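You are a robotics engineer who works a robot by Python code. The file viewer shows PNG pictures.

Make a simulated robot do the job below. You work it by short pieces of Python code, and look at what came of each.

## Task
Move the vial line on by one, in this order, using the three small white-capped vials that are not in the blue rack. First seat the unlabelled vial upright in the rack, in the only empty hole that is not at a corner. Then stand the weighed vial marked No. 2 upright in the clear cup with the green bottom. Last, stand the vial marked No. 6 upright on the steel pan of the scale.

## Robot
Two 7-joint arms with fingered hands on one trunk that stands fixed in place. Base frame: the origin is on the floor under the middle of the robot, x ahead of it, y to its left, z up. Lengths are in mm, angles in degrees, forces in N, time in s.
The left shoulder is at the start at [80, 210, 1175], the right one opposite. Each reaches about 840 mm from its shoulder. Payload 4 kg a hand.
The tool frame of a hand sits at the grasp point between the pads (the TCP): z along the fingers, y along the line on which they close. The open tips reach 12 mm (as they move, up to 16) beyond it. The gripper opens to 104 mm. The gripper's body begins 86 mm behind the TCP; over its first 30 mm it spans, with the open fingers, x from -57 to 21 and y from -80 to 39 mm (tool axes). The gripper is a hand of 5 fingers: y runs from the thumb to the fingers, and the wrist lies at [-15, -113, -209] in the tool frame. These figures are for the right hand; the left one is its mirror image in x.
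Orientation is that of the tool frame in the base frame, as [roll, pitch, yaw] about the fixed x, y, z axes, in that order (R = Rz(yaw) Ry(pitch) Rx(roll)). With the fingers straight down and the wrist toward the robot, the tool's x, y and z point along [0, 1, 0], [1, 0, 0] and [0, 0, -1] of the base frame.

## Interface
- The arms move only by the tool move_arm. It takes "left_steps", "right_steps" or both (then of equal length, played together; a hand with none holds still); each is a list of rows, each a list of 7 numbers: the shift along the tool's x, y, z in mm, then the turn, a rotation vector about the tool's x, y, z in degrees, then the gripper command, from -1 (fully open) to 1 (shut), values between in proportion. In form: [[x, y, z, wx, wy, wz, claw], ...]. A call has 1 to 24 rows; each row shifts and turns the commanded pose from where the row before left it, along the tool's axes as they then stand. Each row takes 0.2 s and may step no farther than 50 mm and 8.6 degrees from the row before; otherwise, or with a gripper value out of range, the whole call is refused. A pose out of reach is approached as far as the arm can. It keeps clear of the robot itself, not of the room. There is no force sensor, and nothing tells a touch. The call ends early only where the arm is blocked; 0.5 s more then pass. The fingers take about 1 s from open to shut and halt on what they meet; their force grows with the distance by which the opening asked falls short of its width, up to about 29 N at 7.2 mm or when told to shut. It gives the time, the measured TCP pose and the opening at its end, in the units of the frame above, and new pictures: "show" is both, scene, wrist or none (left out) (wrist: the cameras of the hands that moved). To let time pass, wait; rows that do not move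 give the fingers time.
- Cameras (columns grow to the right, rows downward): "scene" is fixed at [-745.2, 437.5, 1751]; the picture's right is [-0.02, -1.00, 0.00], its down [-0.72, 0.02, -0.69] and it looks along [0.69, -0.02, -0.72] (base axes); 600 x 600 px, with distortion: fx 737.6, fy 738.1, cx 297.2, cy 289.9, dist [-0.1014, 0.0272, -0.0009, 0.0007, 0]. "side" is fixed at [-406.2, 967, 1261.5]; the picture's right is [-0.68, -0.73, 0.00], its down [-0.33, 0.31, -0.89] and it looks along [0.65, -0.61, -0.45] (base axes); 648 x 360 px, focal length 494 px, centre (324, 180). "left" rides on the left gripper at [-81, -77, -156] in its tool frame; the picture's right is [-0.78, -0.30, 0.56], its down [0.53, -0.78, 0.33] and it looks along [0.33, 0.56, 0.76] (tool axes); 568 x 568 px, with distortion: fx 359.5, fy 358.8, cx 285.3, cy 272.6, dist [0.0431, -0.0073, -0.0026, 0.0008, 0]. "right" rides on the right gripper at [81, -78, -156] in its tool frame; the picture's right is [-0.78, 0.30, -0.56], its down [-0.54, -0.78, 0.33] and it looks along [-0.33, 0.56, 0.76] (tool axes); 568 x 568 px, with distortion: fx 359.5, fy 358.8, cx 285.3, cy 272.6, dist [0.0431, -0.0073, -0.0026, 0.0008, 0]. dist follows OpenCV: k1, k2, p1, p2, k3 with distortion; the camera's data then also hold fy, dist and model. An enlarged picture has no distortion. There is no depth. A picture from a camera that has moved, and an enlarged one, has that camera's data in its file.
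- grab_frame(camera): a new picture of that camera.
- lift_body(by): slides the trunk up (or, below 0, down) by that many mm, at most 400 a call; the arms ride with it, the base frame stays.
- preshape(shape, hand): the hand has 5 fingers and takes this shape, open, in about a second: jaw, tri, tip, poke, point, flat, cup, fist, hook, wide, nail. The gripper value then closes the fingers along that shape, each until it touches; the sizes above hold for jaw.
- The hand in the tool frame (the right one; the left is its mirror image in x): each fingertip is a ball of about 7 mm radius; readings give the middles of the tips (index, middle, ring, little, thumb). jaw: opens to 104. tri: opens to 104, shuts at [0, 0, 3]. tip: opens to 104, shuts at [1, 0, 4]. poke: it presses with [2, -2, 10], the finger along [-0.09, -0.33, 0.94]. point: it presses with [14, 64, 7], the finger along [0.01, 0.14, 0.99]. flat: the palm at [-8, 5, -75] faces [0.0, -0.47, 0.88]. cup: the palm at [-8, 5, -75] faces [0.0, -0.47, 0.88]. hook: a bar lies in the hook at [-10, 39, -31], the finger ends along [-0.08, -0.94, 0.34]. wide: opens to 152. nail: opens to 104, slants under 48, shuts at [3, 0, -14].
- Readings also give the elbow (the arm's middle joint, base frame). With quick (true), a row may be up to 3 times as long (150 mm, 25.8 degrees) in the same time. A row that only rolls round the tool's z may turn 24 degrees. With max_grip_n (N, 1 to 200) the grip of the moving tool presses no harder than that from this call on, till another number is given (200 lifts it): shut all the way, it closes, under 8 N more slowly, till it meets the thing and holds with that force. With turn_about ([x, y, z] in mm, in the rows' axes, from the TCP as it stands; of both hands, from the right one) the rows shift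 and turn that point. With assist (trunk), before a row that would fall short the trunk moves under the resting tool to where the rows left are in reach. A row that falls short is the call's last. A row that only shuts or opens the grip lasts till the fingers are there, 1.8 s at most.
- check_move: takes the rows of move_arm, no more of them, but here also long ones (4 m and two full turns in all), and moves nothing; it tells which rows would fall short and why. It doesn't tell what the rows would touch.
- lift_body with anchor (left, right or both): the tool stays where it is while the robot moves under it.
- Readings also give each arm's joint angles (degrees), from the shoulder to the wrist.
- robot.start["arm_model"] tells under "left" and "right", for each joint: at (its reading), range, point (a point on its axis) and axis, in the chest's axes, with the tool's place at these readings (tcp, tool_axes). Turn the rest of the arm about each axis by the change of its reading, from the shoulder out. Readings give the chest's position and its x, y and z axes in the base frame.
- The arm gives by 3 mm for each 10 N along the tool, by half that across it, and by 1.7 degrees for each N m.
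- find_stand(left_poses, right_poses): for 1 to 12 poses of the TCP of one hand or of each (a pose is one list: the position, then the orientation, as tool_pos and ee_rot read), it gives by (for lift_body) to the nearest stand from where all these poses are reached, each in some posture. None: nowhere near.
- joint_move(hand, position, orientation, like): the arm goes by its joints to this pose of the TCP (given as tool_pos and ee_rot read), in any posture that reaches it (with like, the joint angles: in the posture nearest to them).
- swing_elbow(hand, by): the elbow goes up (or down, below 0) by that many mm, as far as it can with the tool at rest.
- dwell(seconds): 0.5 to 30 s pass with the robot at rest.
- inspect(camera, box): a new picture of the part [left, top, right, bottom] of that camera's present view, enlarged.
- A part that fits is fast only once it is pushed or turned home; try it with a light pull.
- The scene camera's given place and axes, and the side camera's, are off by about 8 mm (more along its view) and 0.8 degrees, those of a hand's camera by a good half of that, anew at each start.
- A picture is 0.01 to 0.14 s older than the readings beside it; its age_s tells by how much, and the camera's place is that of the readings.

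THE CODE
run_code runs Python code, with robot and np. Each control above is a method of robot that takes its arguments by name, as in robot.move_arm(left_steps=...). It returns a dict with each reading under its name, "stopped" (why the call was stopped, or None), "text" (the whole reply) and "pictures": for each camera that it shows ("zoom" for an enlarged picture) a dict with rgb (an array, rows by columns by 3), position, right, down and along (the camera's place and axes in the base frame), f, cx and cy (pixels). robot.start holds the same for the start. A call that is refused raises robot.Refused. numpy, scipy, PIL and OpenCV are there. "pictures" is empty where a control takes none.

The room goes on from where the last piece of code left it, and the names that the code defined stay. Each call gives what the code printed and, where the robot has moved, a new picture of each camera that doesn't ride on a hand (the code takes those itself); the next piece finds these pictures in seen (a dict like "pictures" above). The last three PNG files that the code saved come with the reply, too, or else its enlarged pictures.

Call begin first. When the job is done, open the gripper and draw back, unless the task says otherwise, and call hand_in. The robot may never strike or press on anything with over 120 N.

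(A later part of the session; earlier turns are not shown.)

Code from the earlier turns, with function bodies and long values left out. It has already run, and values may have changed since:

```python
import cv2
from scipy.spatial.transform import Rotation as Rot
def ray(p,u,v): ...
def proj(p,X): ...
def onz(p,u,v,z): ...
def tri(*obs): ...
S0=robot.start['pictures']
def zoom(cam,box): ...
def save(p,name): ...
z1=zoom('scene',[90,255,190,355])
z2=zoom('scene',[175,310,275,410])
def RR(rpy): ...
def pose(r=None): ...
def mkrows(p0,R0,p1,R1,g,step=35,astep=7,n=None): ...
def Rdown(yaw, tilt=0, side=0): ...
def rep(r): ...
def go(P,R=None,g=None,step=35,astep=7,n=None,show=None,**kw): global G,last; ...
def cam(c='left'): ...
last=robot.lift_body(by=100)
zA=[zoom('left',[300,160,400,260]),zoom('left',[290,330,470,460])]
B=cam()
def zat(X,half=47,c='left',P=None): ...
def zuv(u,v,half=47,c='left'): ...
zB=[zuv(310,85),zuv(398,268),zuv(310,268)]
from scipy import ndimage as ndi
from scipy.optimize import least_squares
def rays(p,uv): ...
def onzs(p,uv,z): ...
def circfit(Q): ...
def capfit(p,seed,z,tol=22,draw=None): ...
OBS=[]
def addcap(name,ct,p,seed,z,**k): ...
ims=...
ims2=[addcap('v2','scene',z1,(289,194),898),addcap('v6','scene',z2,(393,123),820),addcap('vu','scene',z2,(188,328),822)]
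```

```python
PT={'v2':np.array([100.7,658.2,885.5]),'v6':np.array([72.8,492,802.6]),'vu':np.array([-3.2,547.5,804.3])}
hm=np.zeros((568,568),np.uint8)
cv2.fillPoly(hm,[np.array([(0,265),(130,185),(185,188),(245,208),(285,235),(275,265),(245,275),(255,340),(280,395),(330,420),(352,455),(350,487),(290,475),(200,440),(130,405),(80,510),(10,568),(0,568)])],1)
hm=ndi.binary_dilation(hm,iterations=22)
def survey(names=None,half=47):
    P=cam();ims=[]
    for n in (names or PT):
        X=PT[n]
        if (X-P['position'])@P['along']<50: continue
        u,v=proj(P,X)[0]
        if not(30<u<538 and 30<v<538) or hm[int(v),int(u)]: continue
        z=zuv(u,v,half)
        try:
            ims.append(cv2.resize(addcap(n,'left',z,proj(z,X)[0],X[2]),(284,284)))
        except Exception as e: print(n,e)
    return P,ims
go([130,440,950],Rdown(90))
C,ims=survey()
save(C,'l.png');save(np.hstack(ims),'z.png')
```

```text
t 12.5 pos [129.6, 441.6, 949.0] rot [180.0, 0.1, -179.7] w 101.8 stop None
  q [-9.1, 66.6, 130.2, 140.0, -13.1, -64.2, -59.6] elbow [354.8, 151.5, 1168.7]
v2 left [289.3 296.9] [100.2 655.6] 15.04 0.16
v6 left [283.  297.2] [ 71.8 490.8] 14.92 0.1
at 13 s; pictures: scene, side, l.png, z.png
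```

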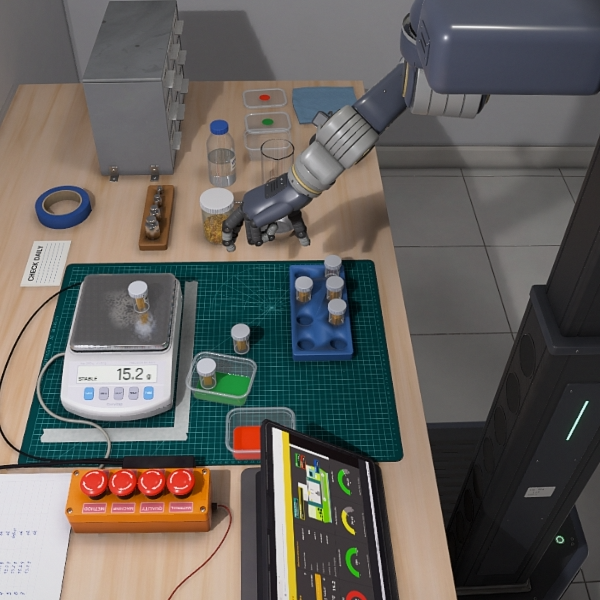

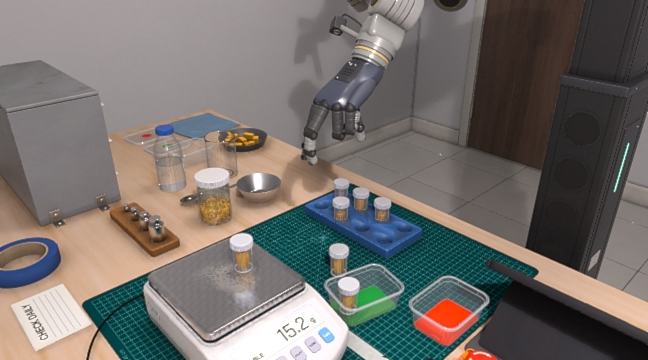

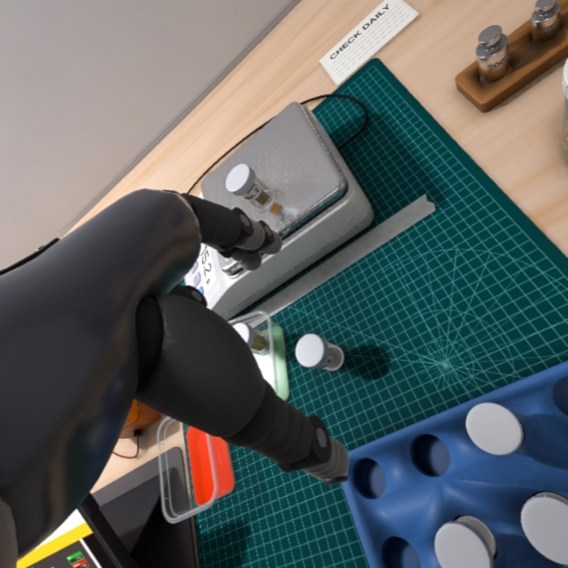

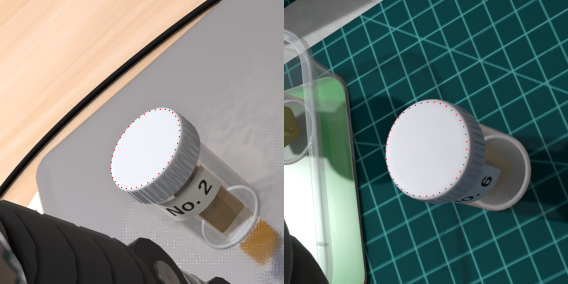

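```python
PT['r1']=onz(C,494,428,803);PT['r2']=onz(C,461,547,803);PT['r3']=onz(C,553,528,803)
print(PT)
zC=zuv(430,455,60)
_,ims=survey(['r1'])
views={}
for k,(P,yaw) in enumerate([([70,500,960],55),([30,470,970],20)]):
    go(P,Rdown(yaw))
    V,im=survey();ims+=im;views[k]=V
save(np.hstack([views[0]['rgb'],views[1]['rgb']]),'l.png');save(np.hstack(ims),'z.png');save(zC,'z2.png')
```

```text
{'v2': array([100.7, 658.2, 885.5]), 'v6': array([ 72.8, 492. , 802.6]), 'vu': array([ -3.2, 547.5, 804.3]), 'r1': array([181.2, 377.3, 803. ]), 'r2': array([125., 324., 803.]), 'r3': array([179.8, 321.3, 803. ])}
r1 left [274.4 283. ] [180.2 377.8] 15.6 0.04
t 14.3 pos [68.9, 499.3, 959.7] rot [-180.0, 0.3, 145.1] w 101.8 stop None
  q [37.4, 33.0, 93.7, 123.8, 3.7, -113.7, -77.2] elbow [221.1, 293.0, 1025.8]
v6 left [311.2 313.5] [ 71.5 487.5] 15.26 0.07
t 17.7 pos [29.7, 471.5, 970.3] rot [-179.8, -0.3, 109.8] w 101.8 stop None
  q [70.1, 87.8, 112.0, 112.1, -69.4, -106.2, -165.0] elbow [198.0, 487.0, 1277.3]
v6 left [325.5 293.4] [ 70.7 486. ] 15.33 0.12
r1 left [316.  275.3] [181.6 373.1] 15.77 0.12
at 18 s; pictures: scene, side, l.png, z.png, z2.png
```

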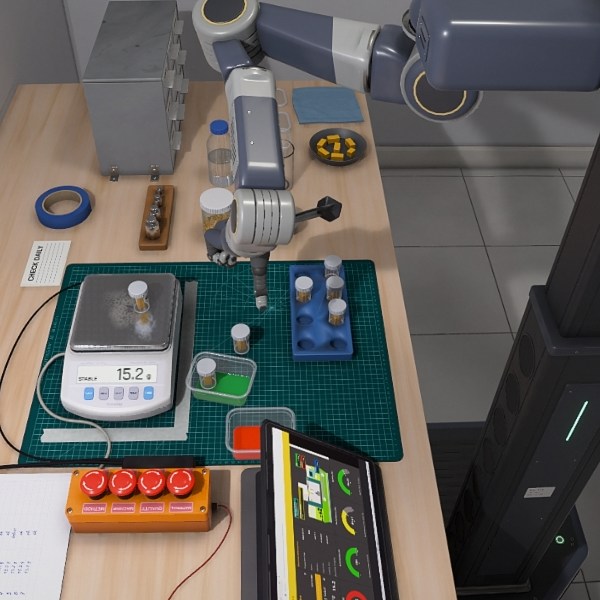

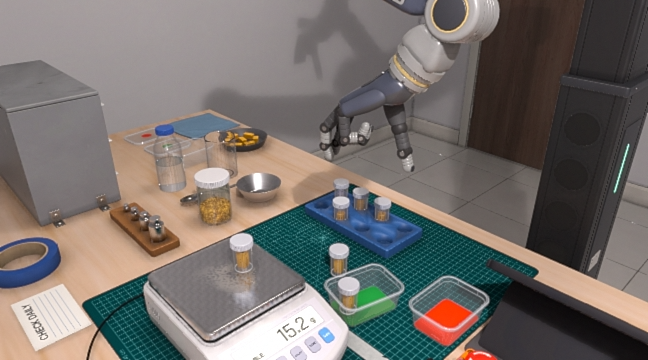

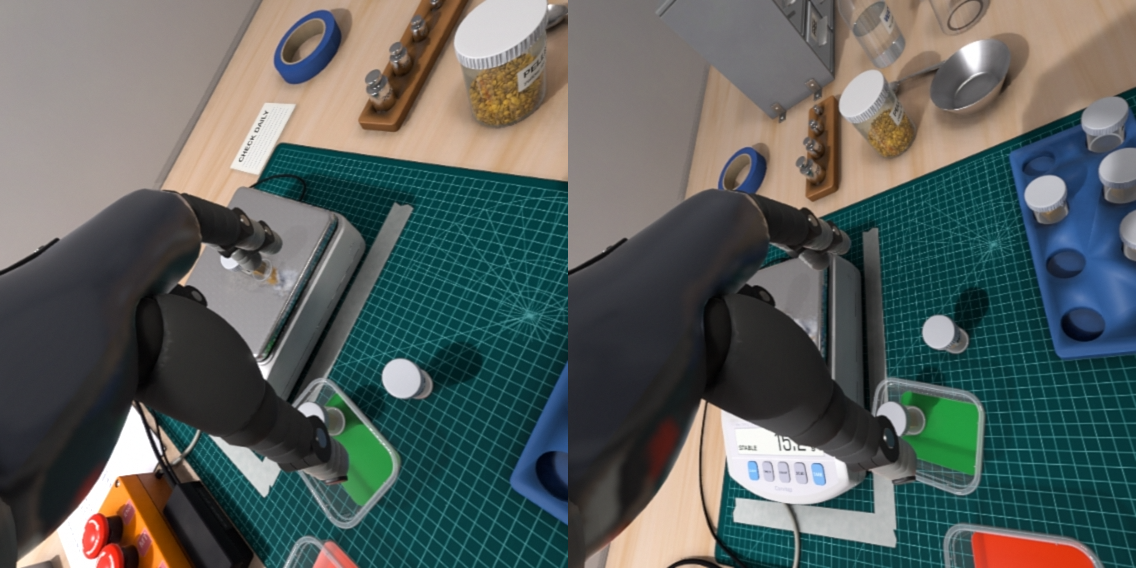

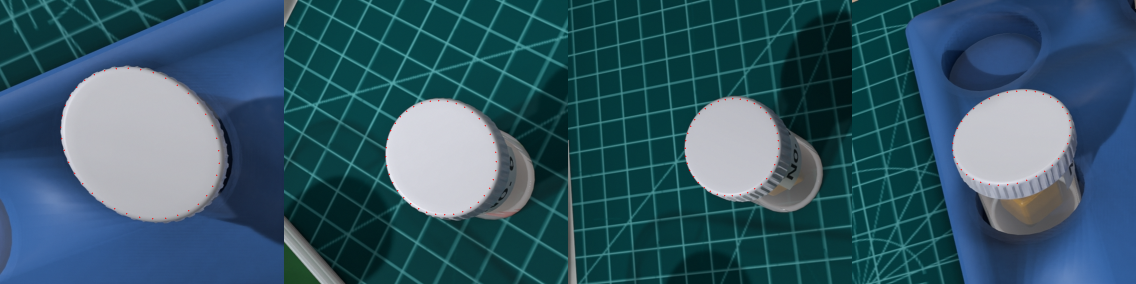

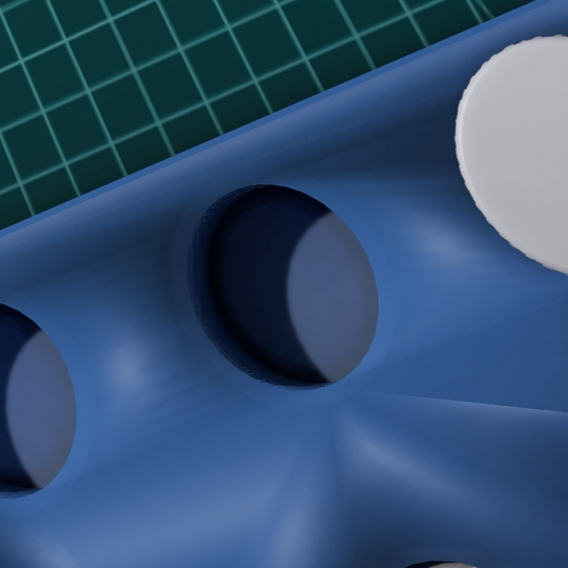

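```python
zD=zuv(497,265,50); zDc=zuv(360,435,70)
_,ims=survey(['r3'])
for k,(P,yaw) in enumerate([([20,480,970],55),([0,530,950],90),([70,520,960],125)]):
    go(P,Rdown(yaw))
    V,im=survey();ims+=im;views[k+2]=V
save(np.hstack([views[k]['rgb'] for k in (2,3,4)]),'l.png');save(np.hstack(ims),'z.png');save(np.hstack([zD['rgb'],zDc['rgb']]),'z2.png')
```

```text
t 19.5 pos [21.3, 480.7, 969.6] rot [-179.9, 0.2, 145.0] w 101.8 stop None
  q [70.0, 93.4, 118.7, 123.1, -53.8, -94.1, -144.7] elbow [199.1, 484.8, 1304.7]
v6 left [310.5 293. ] [ 73.3 488.7] 15.31 0.09
vu left [307.1 297.7] [ -2.3 543.6] 15.26 0.08
t 21.2 pos [-1.9, 529.0, 950.7] rot [179.9, 0.1, -179.8] w 101.8 stop None
  q [65.3, 98.7, 128.8, 122.2, -34.7, -66.3, -120.5] elbow [216.2, 470.0, 1337.7]
v2 left [295.5 303.1] [100.1 654.7] 15.19 0.16
v6 left [302.4 307.4] [ 72.9 489.2] 15.42 0.04
vu left [298.4 305.9] [ -2.8 544.1] 15.15 0.05
t 22.7 pos [73.1, 518.6, 958.3] rot [179.9, -0.1, -145.1] w 101.8 stop None
  q [33.1, 106.7, 135.4, 125.5, -16.2, -21.9, -85.2] elbow [324.2, 353.2, 1380.6]
v2 left [287.7 300.7] [100.8 656.5] 15.15 0.07
v6 left [285.2 293.1] [ 72.3 490.9] 15.24 0.08
vu left [288.4 296. ] [ -3.2 545.9] 15.04 0.07
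at 23 s; pictures: scene, side, l.png, z2.png
```

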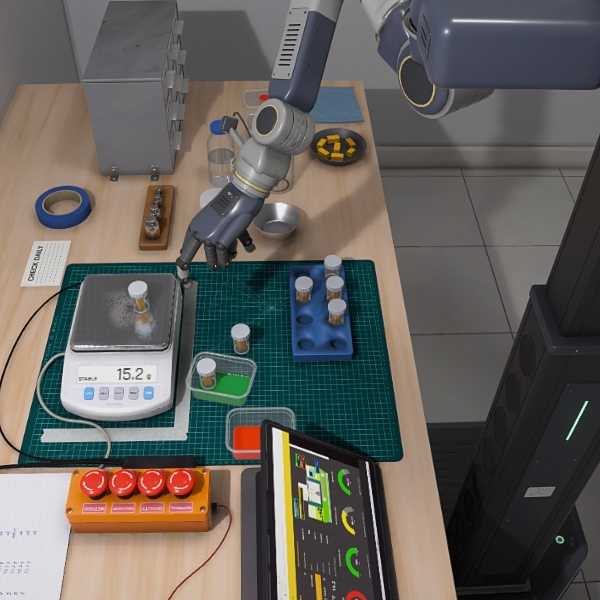

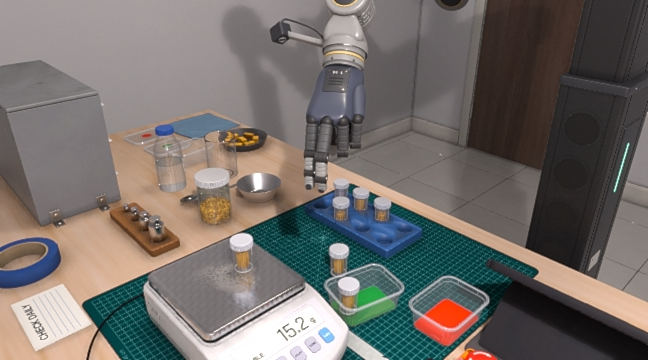

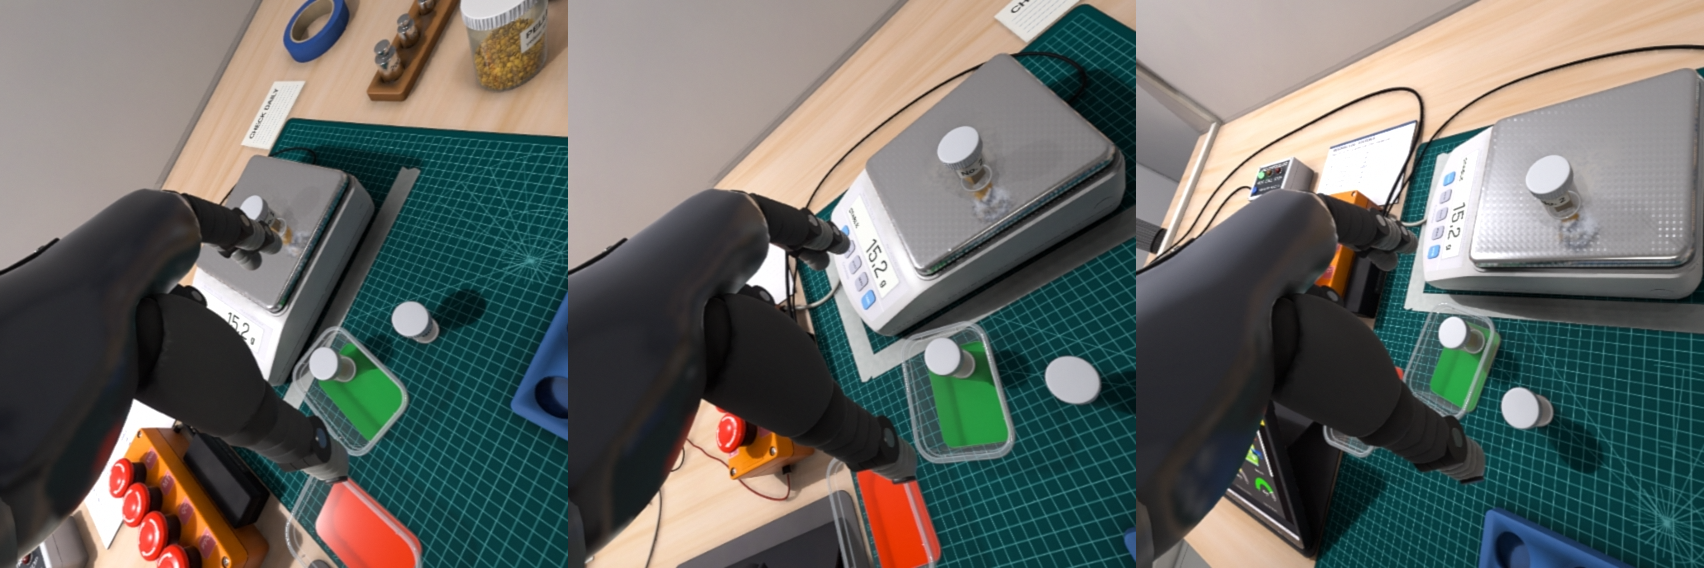

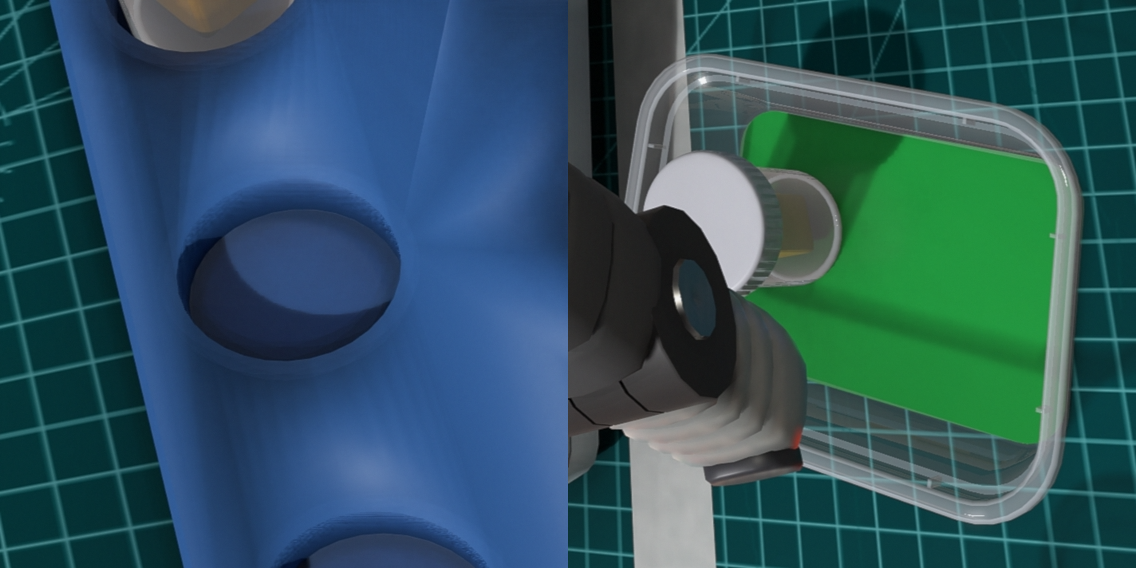

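```python
def corr(p,e):
    M=np.stack([p['right'],p['down'],p['along']],1).astype(float)
    M2=M@Rot.from_rotvec(np.radians(e[3:])).as_matrix()
    q=dict(p);q['position']=np.array(p['position'],float)+M@e[:3]
    q['right'],q['down'],q['along']=M2.T
    return q
zs=[zuv(241,250,25,'side'),zuv(339,258,25,'side'),zuv(348,290,25,'side'),zuv(341,208,25,'side')]
ims=[]
for n,z,uv in zip(['v2','v6','vu','r1'],zs,[(241,241),(339,250),(348,284),(341,203)]):
    X=onz(S0['side'],*uv,PT[n][2]); ims.append(addcap(n,'side',z,proj(z,X)[0],PT[n][2],tol=15))
z=zuv(304,290,50,'scene');addcap('r1','scene',z,proj(z,onz(S0['scene'],304,284,803))[0],803)
save(np.hstack(ims),'z.png')
def BA():
    global E
    names=sorted({o[0] for o in OBS});cams=['left','scene','side']
    def unpack(x): return {c:x[6*i:6*i+6] for i,c in enumerate(cams)},{n:x[18+3*i:21+3*i] for i,n in enumerate(names)}
    def f(x,raw=False):
        E,P=unpack(x);r=[]
        for n,ct,p,uv in OBS:
            q=corr(p,E[ct]);o,d=ray(q,*uv);w=P[n]-o;e=w-d*(w@d)
            r.append(e/(0.5 if ct=='left' else 0.7))
        if raw: return r
        r.append(E['left']/np.array([3,3,3,.35,.35,.35]))
        for c in cams[1:]: r.append(E[c]/np.array([7,7,12,.7,.7,.7]))
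        return np.concatenate(r)
    x0=np.r_[np.zeros(18),np.concatenate([PT[n] for n in names])]
    s=least_squares(f,x0);E,P=unpack(s.x)
    sd=np.sqrt(np.diag(np.linalg.inv(s.jac.T@s.jac)))
    SE,SP=unpack(sd)
    for c in cams: print(c,np.round(E[c],2).tolist(),np.round(SE[c],2).tolist())
    for n in names: print(n,P[n],SP[n]);PT[n]=P[n].copy()
    print([(o[0],o[1][:2],round(float(np.linalg.norm(e))*(0.5 if o[1]=='left' else .7),1)) for o,e in zip(OBS,f(s.x,True))])
BA()
```

```text
v2 side [325.2 106.4] [ 83.9 662.8] 15.17 0.19
v6 side [324.4 115.6] [ 61.4 495.7] 15.27 0.23
vu side [329.9 135.3] [-12.4 548.8] 15.09 0.16
r1 side [324.9 128.6] [171.9 380.9] 16.13 0.6
r1 scene [296.8 257.8] [177.3 405.1] 15.96 0.46
left [-3.01, -2.34, 3.6, -0.79, 0.13, 0.26] [1.82, 1.42, 2.2, 0.18, 0.2, 0.13]
scene [1.85, -1.31, -2.19, 0.07, 1.09, -0.03] [5.88, 6.15, 4.83, 0.28, 0.26, 0.26]
side [-2.78, -5.41, 2.38, 0.06, 0.1, -0.07] [3.83, 4.29, 4.26, 0.29, 0.25, 0.39]
r1 [176.7 377.9 807.1] [0.6 0.6 3.2]
v2 [ 96.4 655.7 883.7] [0.5 0.7 2.9]
v6 [ 69.1 489.8 804.3] [0.3 0.3 3. ]
vu [ -5.6 544.2 806.5] [0.4 0.4 3. ]
[('v2', 'le', 1.7), ('vu', 'le', 1.6), ('v6', 'le', 1.5), ('v2', 'le', 0.1), ('v6', 'le', 0.9), ('vu', 'le', 0.4), ('v2', 'sc', 0.4), ('v6', 'sc', 0.1), ('vu', 'sc', 0.4), ('v2', 'le', 0.8), ('v6', 'le', 0.2), ('r1', 'le', 0.3), ('v6', 'le', 0.8), ('v6', 'le', 1.0), ('r1', 'le', 0.6), ('v6', 'le', 0.7), ('vu', 'le', 0.3), ('v2', 'le', 0.6), ('v6', 'le', 0.3), ('vu', 'le', 0.7), ('v2', 'le', 0.7), ('v6', 'le', 1.1), ('vu', 'le', 1.4), ('v2', 'si', 0.2), ('v6', 'si', 0.3), ('vu', 'si', 0.2), ('r1', 'si', 0.3), ('r1', 'sc', 0.4)]
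at 23 s; pictures: none, as the robot has not moved
```

```python
def ortho(p,ct,z,xr,yr,s=4):
    q=corr(p,E[ct])
    xs=np.arange(xr[1],xr[0],-1/s);ys=np.arange(yr[1],yr[0],-1/s)
    Y,X=np.meshgrid(ys,xs)
    uv=proj(q,np.c_[X.ravel(),Y.ravel(),np.full(X.size,z)]).reshape(*X.shape,2).astype(np.float32)
    im=cv2.remap(p['rgb'],uv[...,0],uv[...,1],cv2.INTER_LINEAR)
    for x in range(int(np.ceil(xr[0]/20))*20,int(xr[1]),20):
        r=int((xr[1]-x)*s);cv2.line(im,(0,r),(8,r),(255,255,0),1);cv2.putText(im,str(x),(10,r+4),0,.4,(255,255,0))
    for y in range(int(np.ceil(yr[0]/20))*20,int(yr[1]),20):
        c=int((yr[1]-y)*s);cv2.line(im,(c,0),(c,8),(255,255,0),1);cv2.putText(im,str(y),(c-12,20),0,.4,(255,255,0))
    return im
zsc=zoom('side',[305,240,425,335])
ims=[np.hstack([ortho(p,ct,z,(-70,50),(450,590)) for p,ct in [(z2,'scene'),(zsc,'side'),(zA[1],'left')]]) for z in (800,755)]
save(np.vstack(ims),'o.png')
# vial bottom centres
for nm,p,ct,uv,X in [('v6',z2,'scene',(400,232),'v6'),('vu',z2,'scene',(201,437),'vu'),('v2',z1,'scene',(311,311),'v2'),('v2',zB[0],'left',(380,389),'v2'),('vu',zB[2],'left',(345,329),'vu')]:
    o,d=ray(corr(p,E[ct]),*uv);t=((PT[X][:2]-o[:2])@d[:2])/(d[:2]@d[:2]);print(nm,ct,o+t*d,PT[X])
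```

```text
v6 scene [ 69.1 489.6 755.9] [ 69.1 489.8 804.3]
vu scene [ -5.6 543.6 758.8] [ -5.6 544.2 806.5]
v2 scene [ 96.6 655.1 837.8] [ 96.4 655.7 883.7]
v2 left [ 96.8 655.7 836.2] [ 96.4 655.7 883.7]
vu left [ -5.8 544.1 757.9] [ -5.6 544.2 806.5]
at 23 s; pictures: o.png
```

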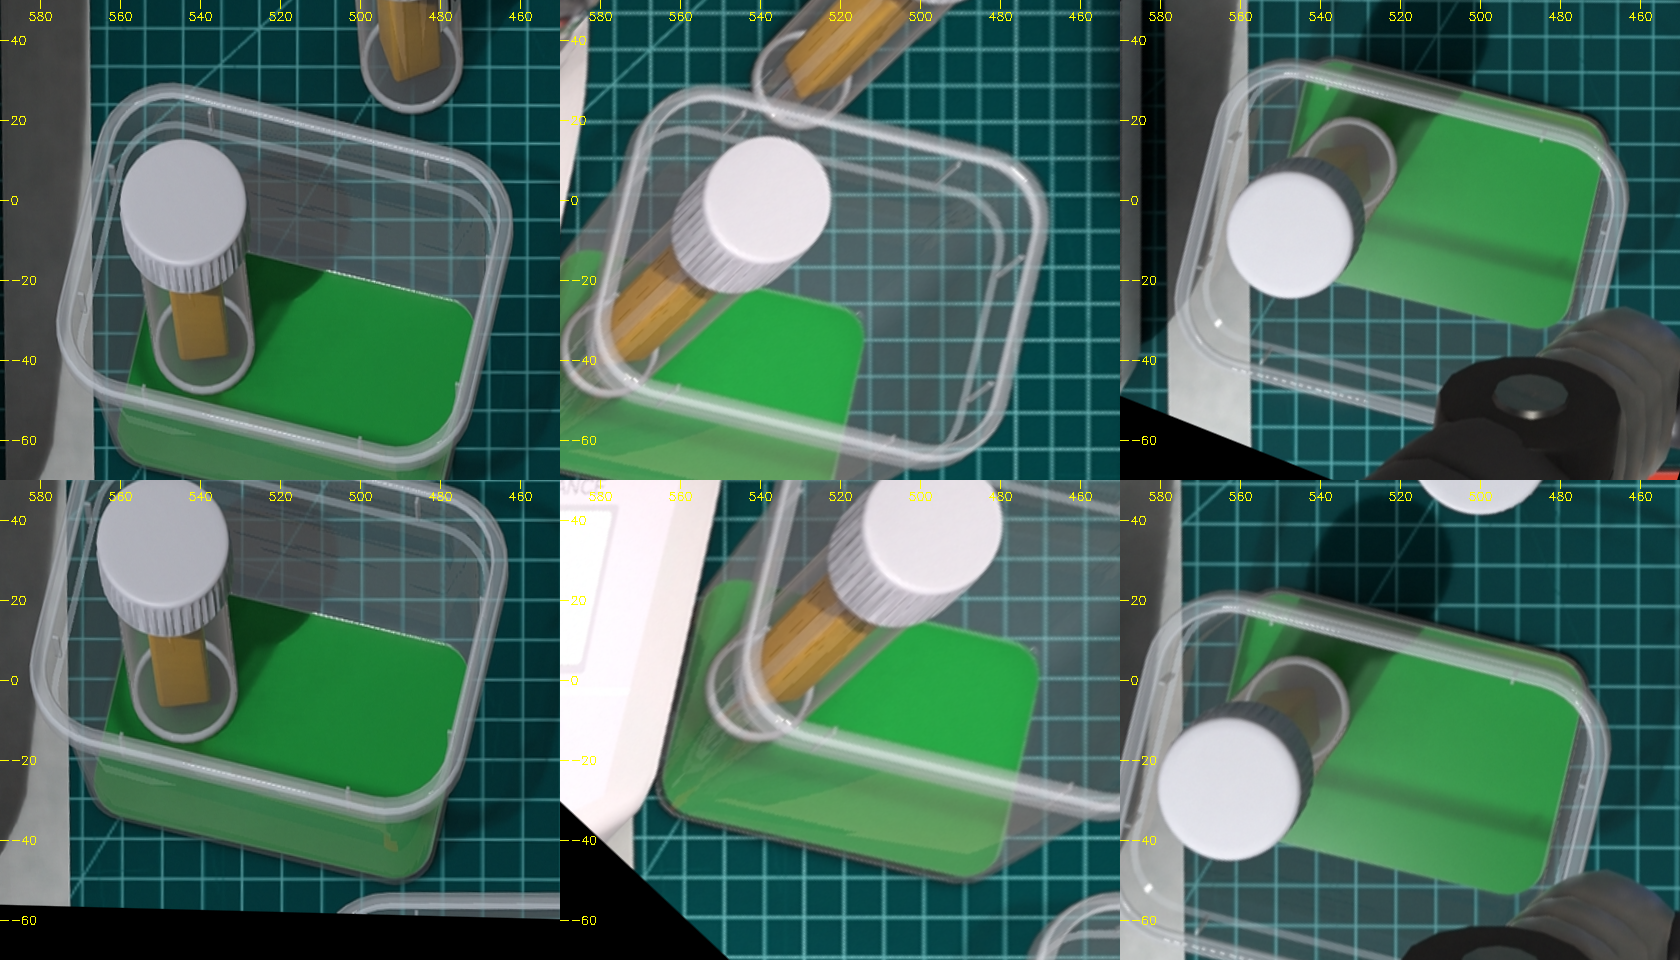

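```python
def gw(w): return 1-2*w/102.
p0,R0=pose()
Rg=Rdown(165)
rows=mkrows(p0,R0,[-5.6,544,900],Rg,gw(44),n=6)+[[0,0,50,0,0,0,gw(44)],[0,0,45,0,0,0,gw(44)]]
print(robot.check_move(left_steps=rows)['text'])
go([-5.6,544,950],Rg,g=gw(44))
V,im=survey()
go([-5.6,544,880],Rg)
print(last['left_fingertips'])
V2,im2=survey()
save(np.hstack([V['rgb'],V2['rgb']]),'l.png')
def cz(X,half,c):
    q=corr(S0[c],E[c]);u,v=proj(q,X)[0];return zuv(u,v,half,c)
a=cz([-5,544,850],60,'scene');b=cz([-5,544,850],60,'side')
save(a,'a.png');save(b,'b.png')
```

```text
every row is in reach
left fingertips at the last pose, as now bent (base frame): [[-62.0, 569.0, 803.0], [-67.0, 551.0, 802.0], [-7.0, 519.0, 861.0], [-9.0, 508.0, 867.0], [51.0, 529.0, 804.0]]
t 26.1 pos [-7.6, 545.3, 950.4] rot [179.8, -0.2, -105.1] w 45.3 stop None
  q [27.9, 71.4, 103.6, 110.0, -86.2, -50.9, 30.9] elbow [343.5, 326.2, 1182.0]
v6 left [297.6 250.9] [ 67.  493.6] 12.62 1.43
vu left [299.1 282.2] [ -5.2 546.1] 15.25 0.05
t 27.0 pos [-5.1, 544.8, 879.6] rot [179.9, 0.1, -105.3] w 45.7 stop None
  q [27.1, 64.2, 112.5, 102.9, -80.8, -44.1, 37.2] elbow [330.3, 317.9, 1153.1]
[[-9.0, 29.2, 4.4], [8.8, 29.8, 3.5], [25.0, -6.5, -55.7], [36.4, -8.6, -60.3], [0.2, -29.5, 3.2]]
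v6 left [529.5 295.5] [ 81.3 509.9] 27.25 2.2
vu left [303.3 287.8] [ -4.5 545.8] 15.32 0.07
at 27 s; pictures: scene, side, l.png, a.png, b.png
```

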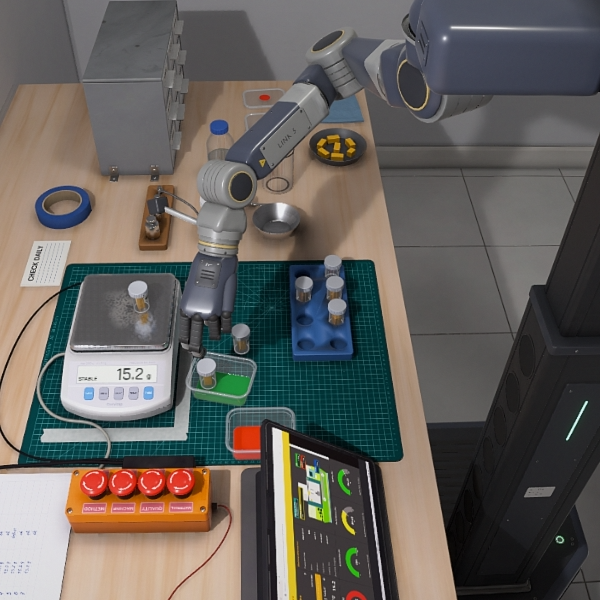

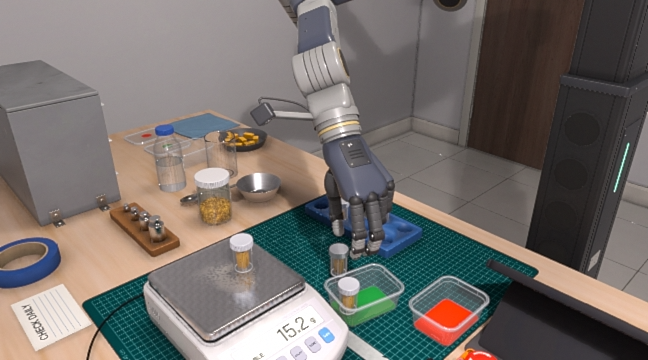

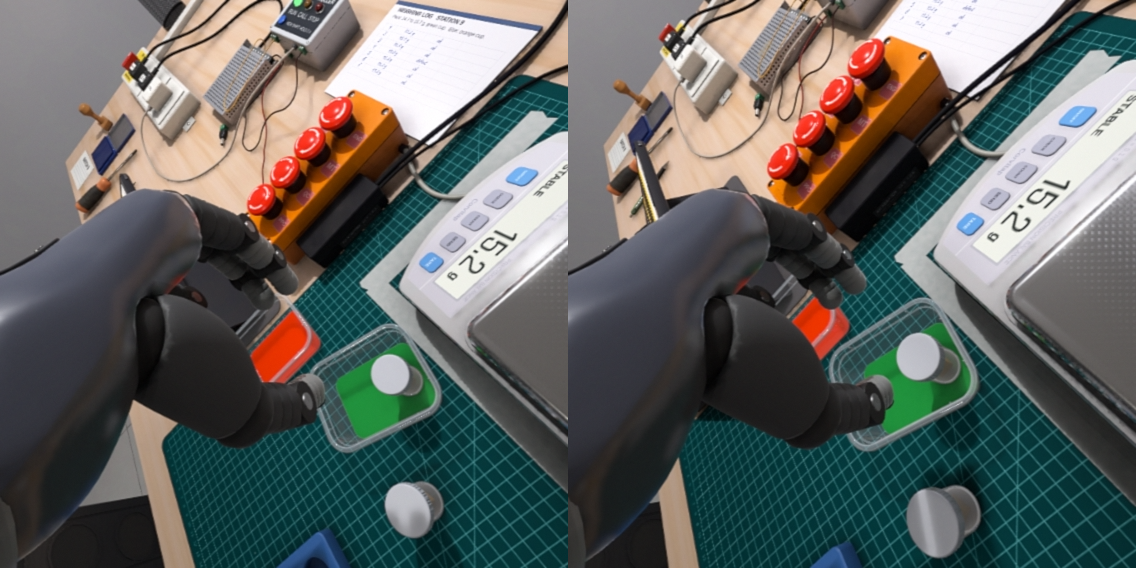

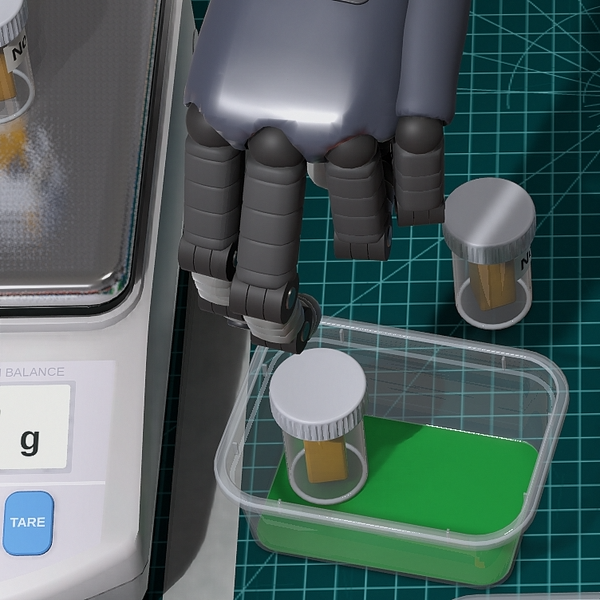

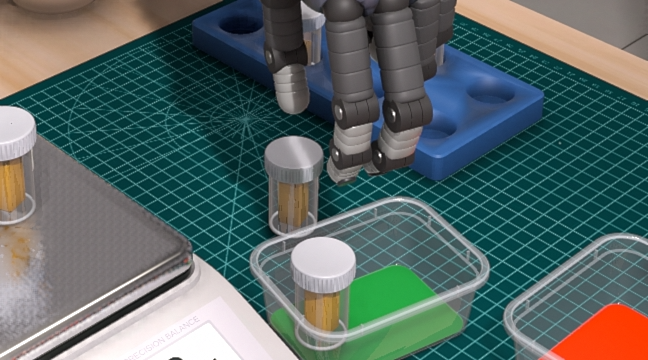

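```python
OBS=[o for i,o in enumerate(OBS) if not(i>=len(OBS)-4 and o[0]=='v6')]
BA()
def tips(r=None):
    r=r or last;p,R=pose(r);return p+R.apply(np.array(r['left_fingertips']))
def overlay(p,ct,balls=(),circs=(),pts=()):
    q=corr(p,E[ct]);im=p['rgb'].copy()
    for X in balls:
        w=X-q['position'];w/=np.linalg.norm(w);a=np.cross(w,[0,0,1.]);a/=np.linalg.norm(a);b=np.cross(w,a)
        t=np.linspace(0,2*np.pi,24)[:,None]
        for u in proj(q,X+7*(np.cos(t)*a+np.sin(t)*b)): cv2.circle(im,(int(round(u[0])),int(round(u[1]))),1,(255,255,0),-1)
    for X,r in circs:
        t=np.linspace(0,2*np.pi,36)
        for u in proj(q,np.array(X)+r*np.c_[np.cos(t),np.sin(t),0*t]): cv2.circle(im,(int(round(u[0])),int(round(u[1]))),1,(255,0,0),-1)
    for X in pts:
        u=proj(q,X)[0];cv2.drawMarker(im,(int(round(u[0])),int(round(u[1]))),(0,255,255),0,10)
    return im
def pad(im,h=600):
    return np.vstack([im,np.zeros((h-im.shape[0],im.shape[1],3),np.uint8)])
def look3(X=None,circs=(),pts=(),hs=35,hl=90,name='z.png',balls=True):
    p,R=pose();X=p if X is None else np.array(X,float)
    T=tips()[[0,1,4]] if balls else []
    a=cz(X,hs,'scene')
    u,v=proj(corr(S0['side'],E['side']),X)[0];b=zoom('side',[int(u-hs*1.55),int(v-hs*.86),int(u+hs*1.55),int(v+hs*.86)])
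    P=cam();u,v=proj(corr(P,E['left']),X)[0];c=zuv(u,v,hl)
    save(np.hstack([pad(overlay(q,ct,T,circs,pts)) for q,ct in [(a,'scene'),(b,'side'),(c,'left')]]),name)
    return a,b,c
_=look3()
```

```text
left [-2.11, -2.32, 3.17, -0.82, -0.01, 0.21] [1.76, 1.35, 2.18, 0.17, 0.18, 0.12]
scene [2.61, -2.36, -0.62, 0.03, 1.06, -0.01] [5.87, 6.12, 4.75, 0.28, 0.26, 0.26]
side [-2.53, -7.82, 3.76, -0.1, 0.08, -0.19] [3.81, 4.17, 4.18, 0.28, 0.25, 0.38]
r1 [177.  377.7 806.7] [0.6 0.5 3.2]
v2 [ 96.5 655.4 884. ] [0.5 0.6 2.9]
v6 [ 69.2 489.6 804.2] [0.3 0.3 3. ]
vu [ -5.5 543.5 807.2] [0.3 0.3 2.9]
[('v2', 'le', 1.7), ('vu', 'le', 1.7), ('v6', 'le', 1.5), ('v2', 'le', 0.1), ('v6', 'le', 1.0), ('vu', 'le', 0.4), ('v2', 'sc', 0.5), ('v6', 'sc', 0.1), ('vu', 'sc', 0.6), ('v2', 'le', 0.7), ('v6', 'le', 0.3), ('r1', 'le', 0.3), ('v6', 'le', 0.9), ('v6', 'le', 1.2), ('r1', 'le', 0.6), ('v6', 'le', 0.6), ('vu', 'le', 0.1), ('v2', 'le', 0.6), ('v6', 'le', 0.3), ('vu', 'le', 0.5), ('v2', 'le', 0.8), ('v6', 'le', 1.1), ('vu', 'le', 1.5), ('v2', 'si', 0.3), ('v6', 'si', 0.1), ('vu', 'si', 0.4), ('r1', 'si', 0.3), ('r1', 'sc', 0.4), ('vu', 'le', 0.8), ('vu', 'le', 0.3)]
at 27 s; pictures: z.png
```

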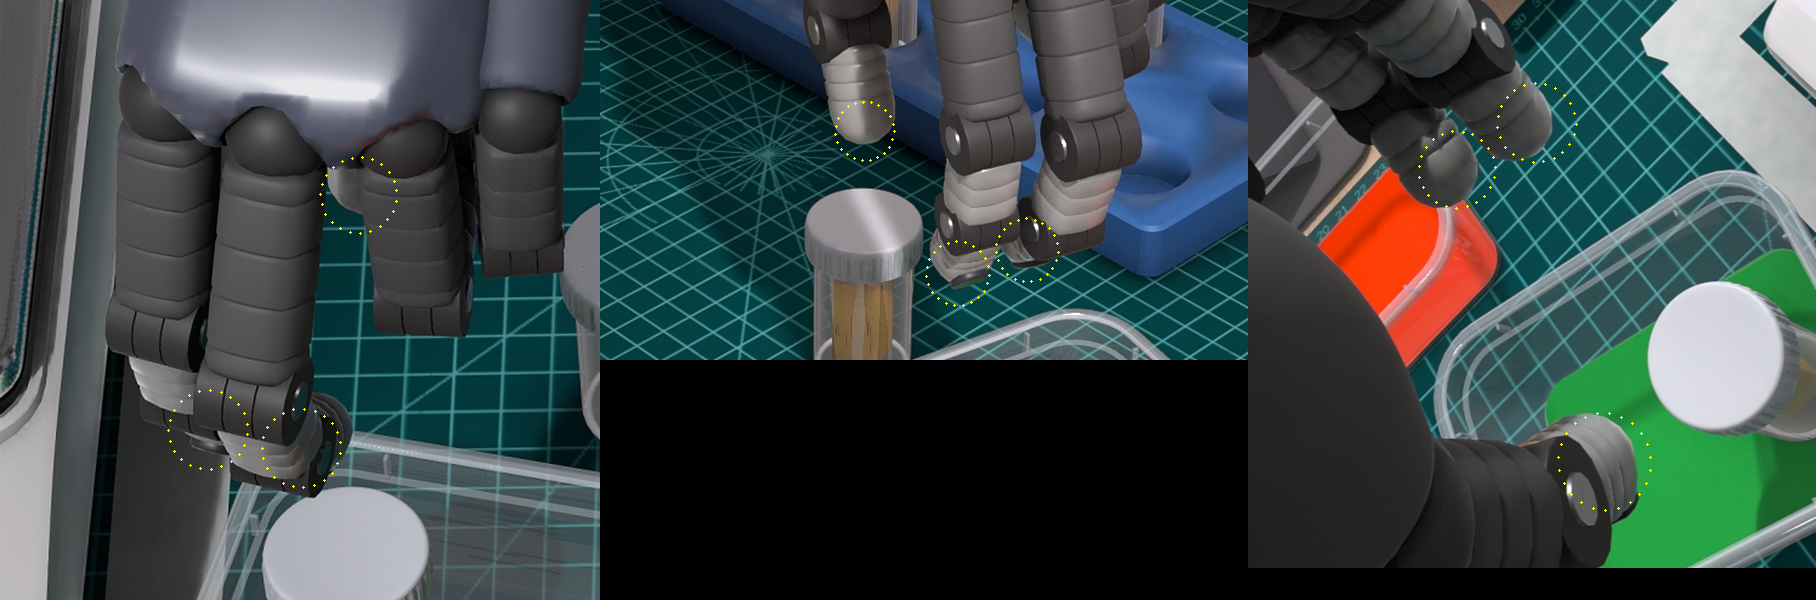

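```python
a,b,c=_
T=tips()
KN=[('left',c,(1514-1248,121),T[0]),('left',c,(1440-1248,169),T[1]),('left',c,(1590-1248,461),T[4]),('side',b,(862-600,114),T[4])]
def BA():
    global E
    names=sorted({o[0] for o in OBS});cams=['left','scene','side']
    def unpack(x): return {c:x[6*i:6*i+6] for i,c in enumerate(cams)},{n:x[18+3*i:21+3*i] for i,n in enumerate(names)}
    def f(x,raw=False):
        E,P=unpack(x);r=[]
        for n,ct,p,uv in OBS:
            q=corr(p,E[ct]);o,d=ray(q,*uv);w=P[n]-o;e=w-d*(w@d)
            r.append(e/0.7)
        for ct,p,uv,X in KN:
            q=corr(p,E[ct]);o,d=ray(q,*uv);w=X-o;e=w-d*(w@d)
            r.append(e/0.7)
        if raw: return r
        r.append(E['left']/np.array([3,3,3,.45,.45,.45]))
        for c in cams[1:]: r.append(E[c]/np.array([7,7,12,.7,.7,.7]))
        return np.concatenate(r)
    x0=np.r_[np.zeros(18),np.concatenate([PT[n] for n in names])]
    s=least_squares(f,x0);E,P=unpack(s.x)
    sd=np.sqrt(np.diag(np.linalg.inv(s.jac.T@s.jac)))
    SE,SP=unpack(sd)
    for c in cams: print(c,np.round(E[c],2).tolist(),np.round(SE[c],2).tolist())
    for n in names: print(n,P[n],SP[n]);PT[n]=P[n].copy()
    print([round(float(np.linalg.norm(e))*.7,1) for e in f(s.x,True)])
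BA()
go([PT['vu'][0],PT['vu'][1],830],Rg)
_=look3(circs=[(PT['vu'],15.3)])
```

```text
left [1.15, -1.94, 6.15, -0.95, -0.11, 0.32] [0.81, 0.78, 0.96, 0.15, 0.19, 0.15]
scene [3.22, -0.77, 0.69, -0.04, 1.04, 0.05] [5.91, 6.14, 4.98, 0.28, 0.27, 0.28]
side [-0.48, -4.53, 2.93, -0.14, -0.05, 0.04] [3.37, 3.67, 4.26, 0.28, 0.24, 0.38]
r1 [177.2 377.6 802. ] [0.7 0.7 1.4]
v2 [ 97.  655.4 879.6] [0.6 0.7 1. ]
v6 [ 69.4 489.6 799.5] [0.4 0.4 0.9]
vu [ -5.6 543.8 802.2] [0.4 0.4 0.9]
[1.7, 1.7, 1.5, 0.1, 1.2, 0.7, 0.2, 0.1, 0.3, 0.7, 0.4, 0.5, 1.0, 1.2, 0.7, 0.6, 0.2, 0.6, 0.5, 0.5, 0.6, 1.0, 1.4, 0.3, 0.1, 0.4, 0.3, 0.2, 0.9, 0.3, 1.2, 0.5, 0.5, 0.4]
t 28.0 pos [-4.5, 541.4, 829.7] rot [-179.5, 0.0, -104.5] w 45.7 stop None
  q [28.0, 59.6, 117.1, 96.4, -79.4, -39.8, 42.1] elbow [321.6, 317.2, 1129.0]
at 28 s; pictures: scene, side, z.png
```

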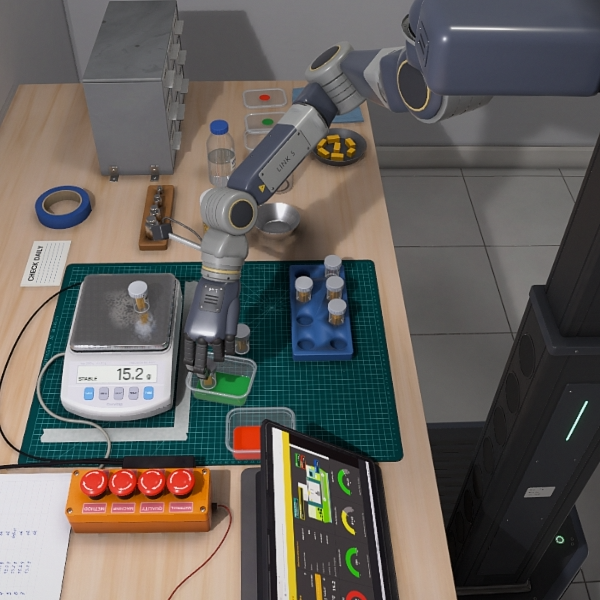

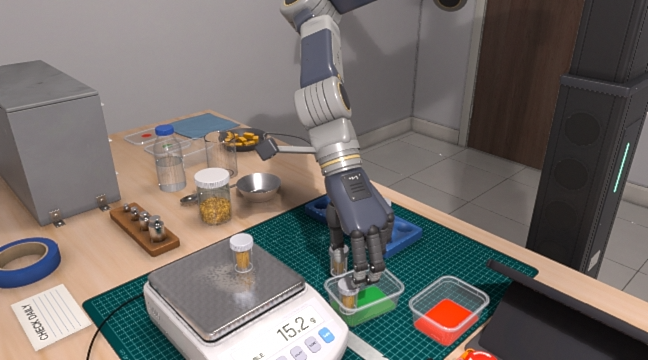

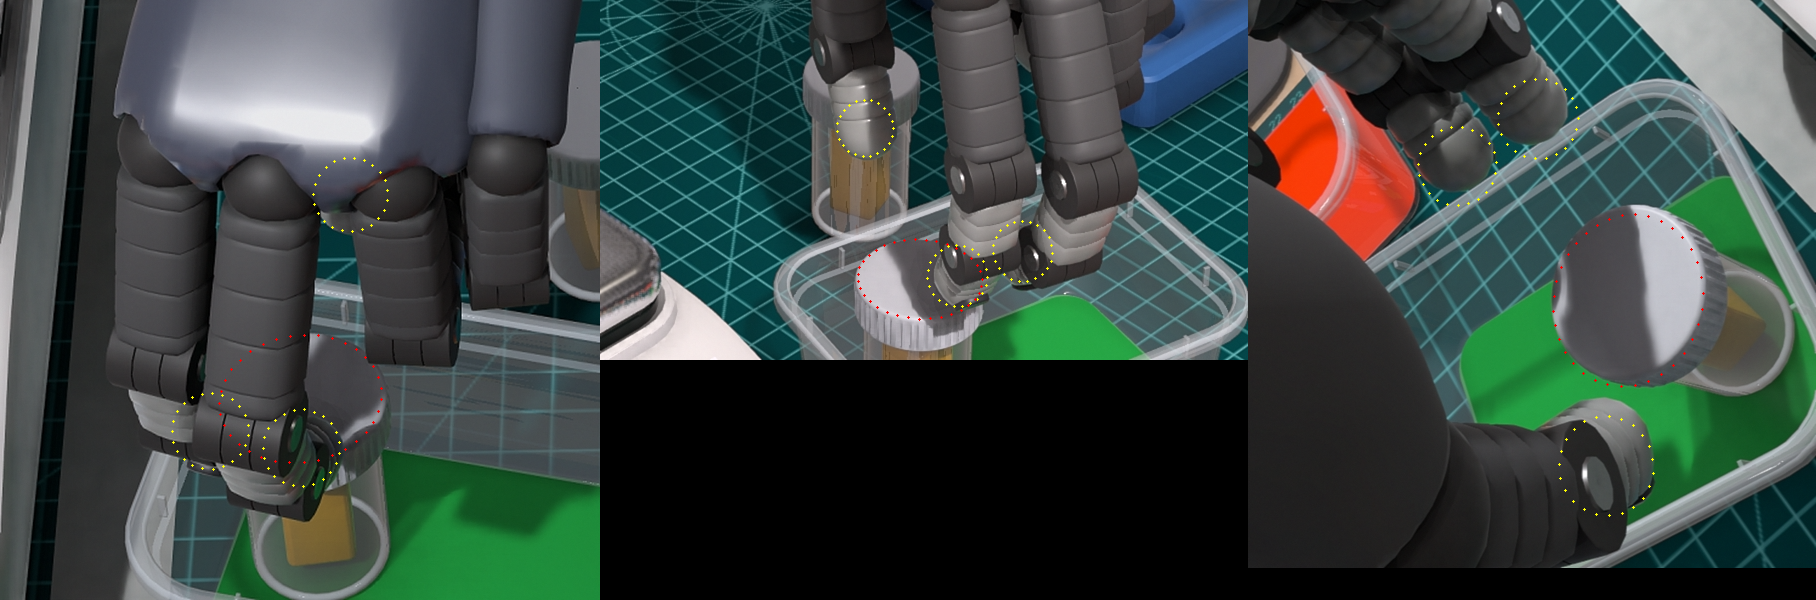

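```python
def camtool(P,r=None):
    p,R=pose(r);M=np.stack([P['right'],P['down'],P['along']],1)
    return R.inv().apply(P['position']-p),np.round(R.inv().as_matrix()@M,4).T.tolist()
print(camtool(_[2]))
for i in range(3):
    last=robot.dwell(seconds=0.5);rep(last);print(last['left_fingertips']);print(camtool(cam()))
print(camtool(S0['left'],robot.start))
_=look3(circs=[(PT['vu'],15.3)])
```

```text
(array([ -79.8,  -77.3, -156.1]), [[-0.7764, -0.2973, 0.5557], [0.5362, -0.775, 0.3343], [0.3314, 0.5575, 0.7612]])
t 28.5 pos [-4.6, 541.7, 829.9] rot [-179.5, 0.0, -104.5] w 45.7 stop None
  q [28.0, 59.7, 117.1, 96.4, -79.4, -39.8, 42.1] elbow [321.6, 317.2, 1129.0]
[[-9.0, 29.2, 4.4], [8.8, 29.8, 3.5], [25.0, -6.5, -55.7], [36.4, -8.6, -60.3], [0.2, -29.5, 3.2]]
(array([ -79.8,  -77.4, -156.1]), [[-0.7762, -0.2975, 0.5558], [0.5365, -0.7748, 0.3344], [0.3312, 0.5578, 0.7611]])
t 29.0 pos [-4.5, 541.7, 829.9] rot [-179.5, 0.0, -104.5] w 45.7 stop None
  q [28.0, 59.7, 117.1, 96.4, -79.4, -39.8, 42.1] elbow [321.6, 317.2, 1129.0]
[[-9.0, 29.2, 4.4], [8.8, 29.8, 3.5], [25.0, -6.5, -55.7], [36.4, -8.6, -60.3], [0.2, -29.5, 3.2]]
(array([ -79.8,  -77.3, -156.2]), [[-0.7761, -0.2976, 0.5558], [0.5365, -0.7748, 0.3344], [0.3312, 0.5578, 0.7611]])
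t 29.5 pos [-4.6, 541.7, 829.9] rot [-179.5, 0.0, -104.5] w 45.7 stop None
  q [28.0, 59.7, 117.1, 96.4, -79.4, -39.8, 42.1] elbow [321.6, 317.2, 1129.0]
[[-9.0, 29.2, 4.4], [8.8, 29.8, 3.5], [25.0, -6.5, -55.7], [36.4, -8.6, -60.3], [0.2, -29.5, 3.2]]
(array([ -79.7,  -77.4, -156.2]), [[-0.7761, -0.2976, 0.5559], [0.5365, -0.7748, 0.3344], [0.3312, 0.5578, 0.7611]])
(array([ -82.4,  -77.8, -156.6]), [[-0.777, -0.2959, 0.5556], [0.535, -0.7755, 0.3352], [0.3318, 0.5578, 0.7609]])
at 29 s; pictures: scene, side, z.png
```

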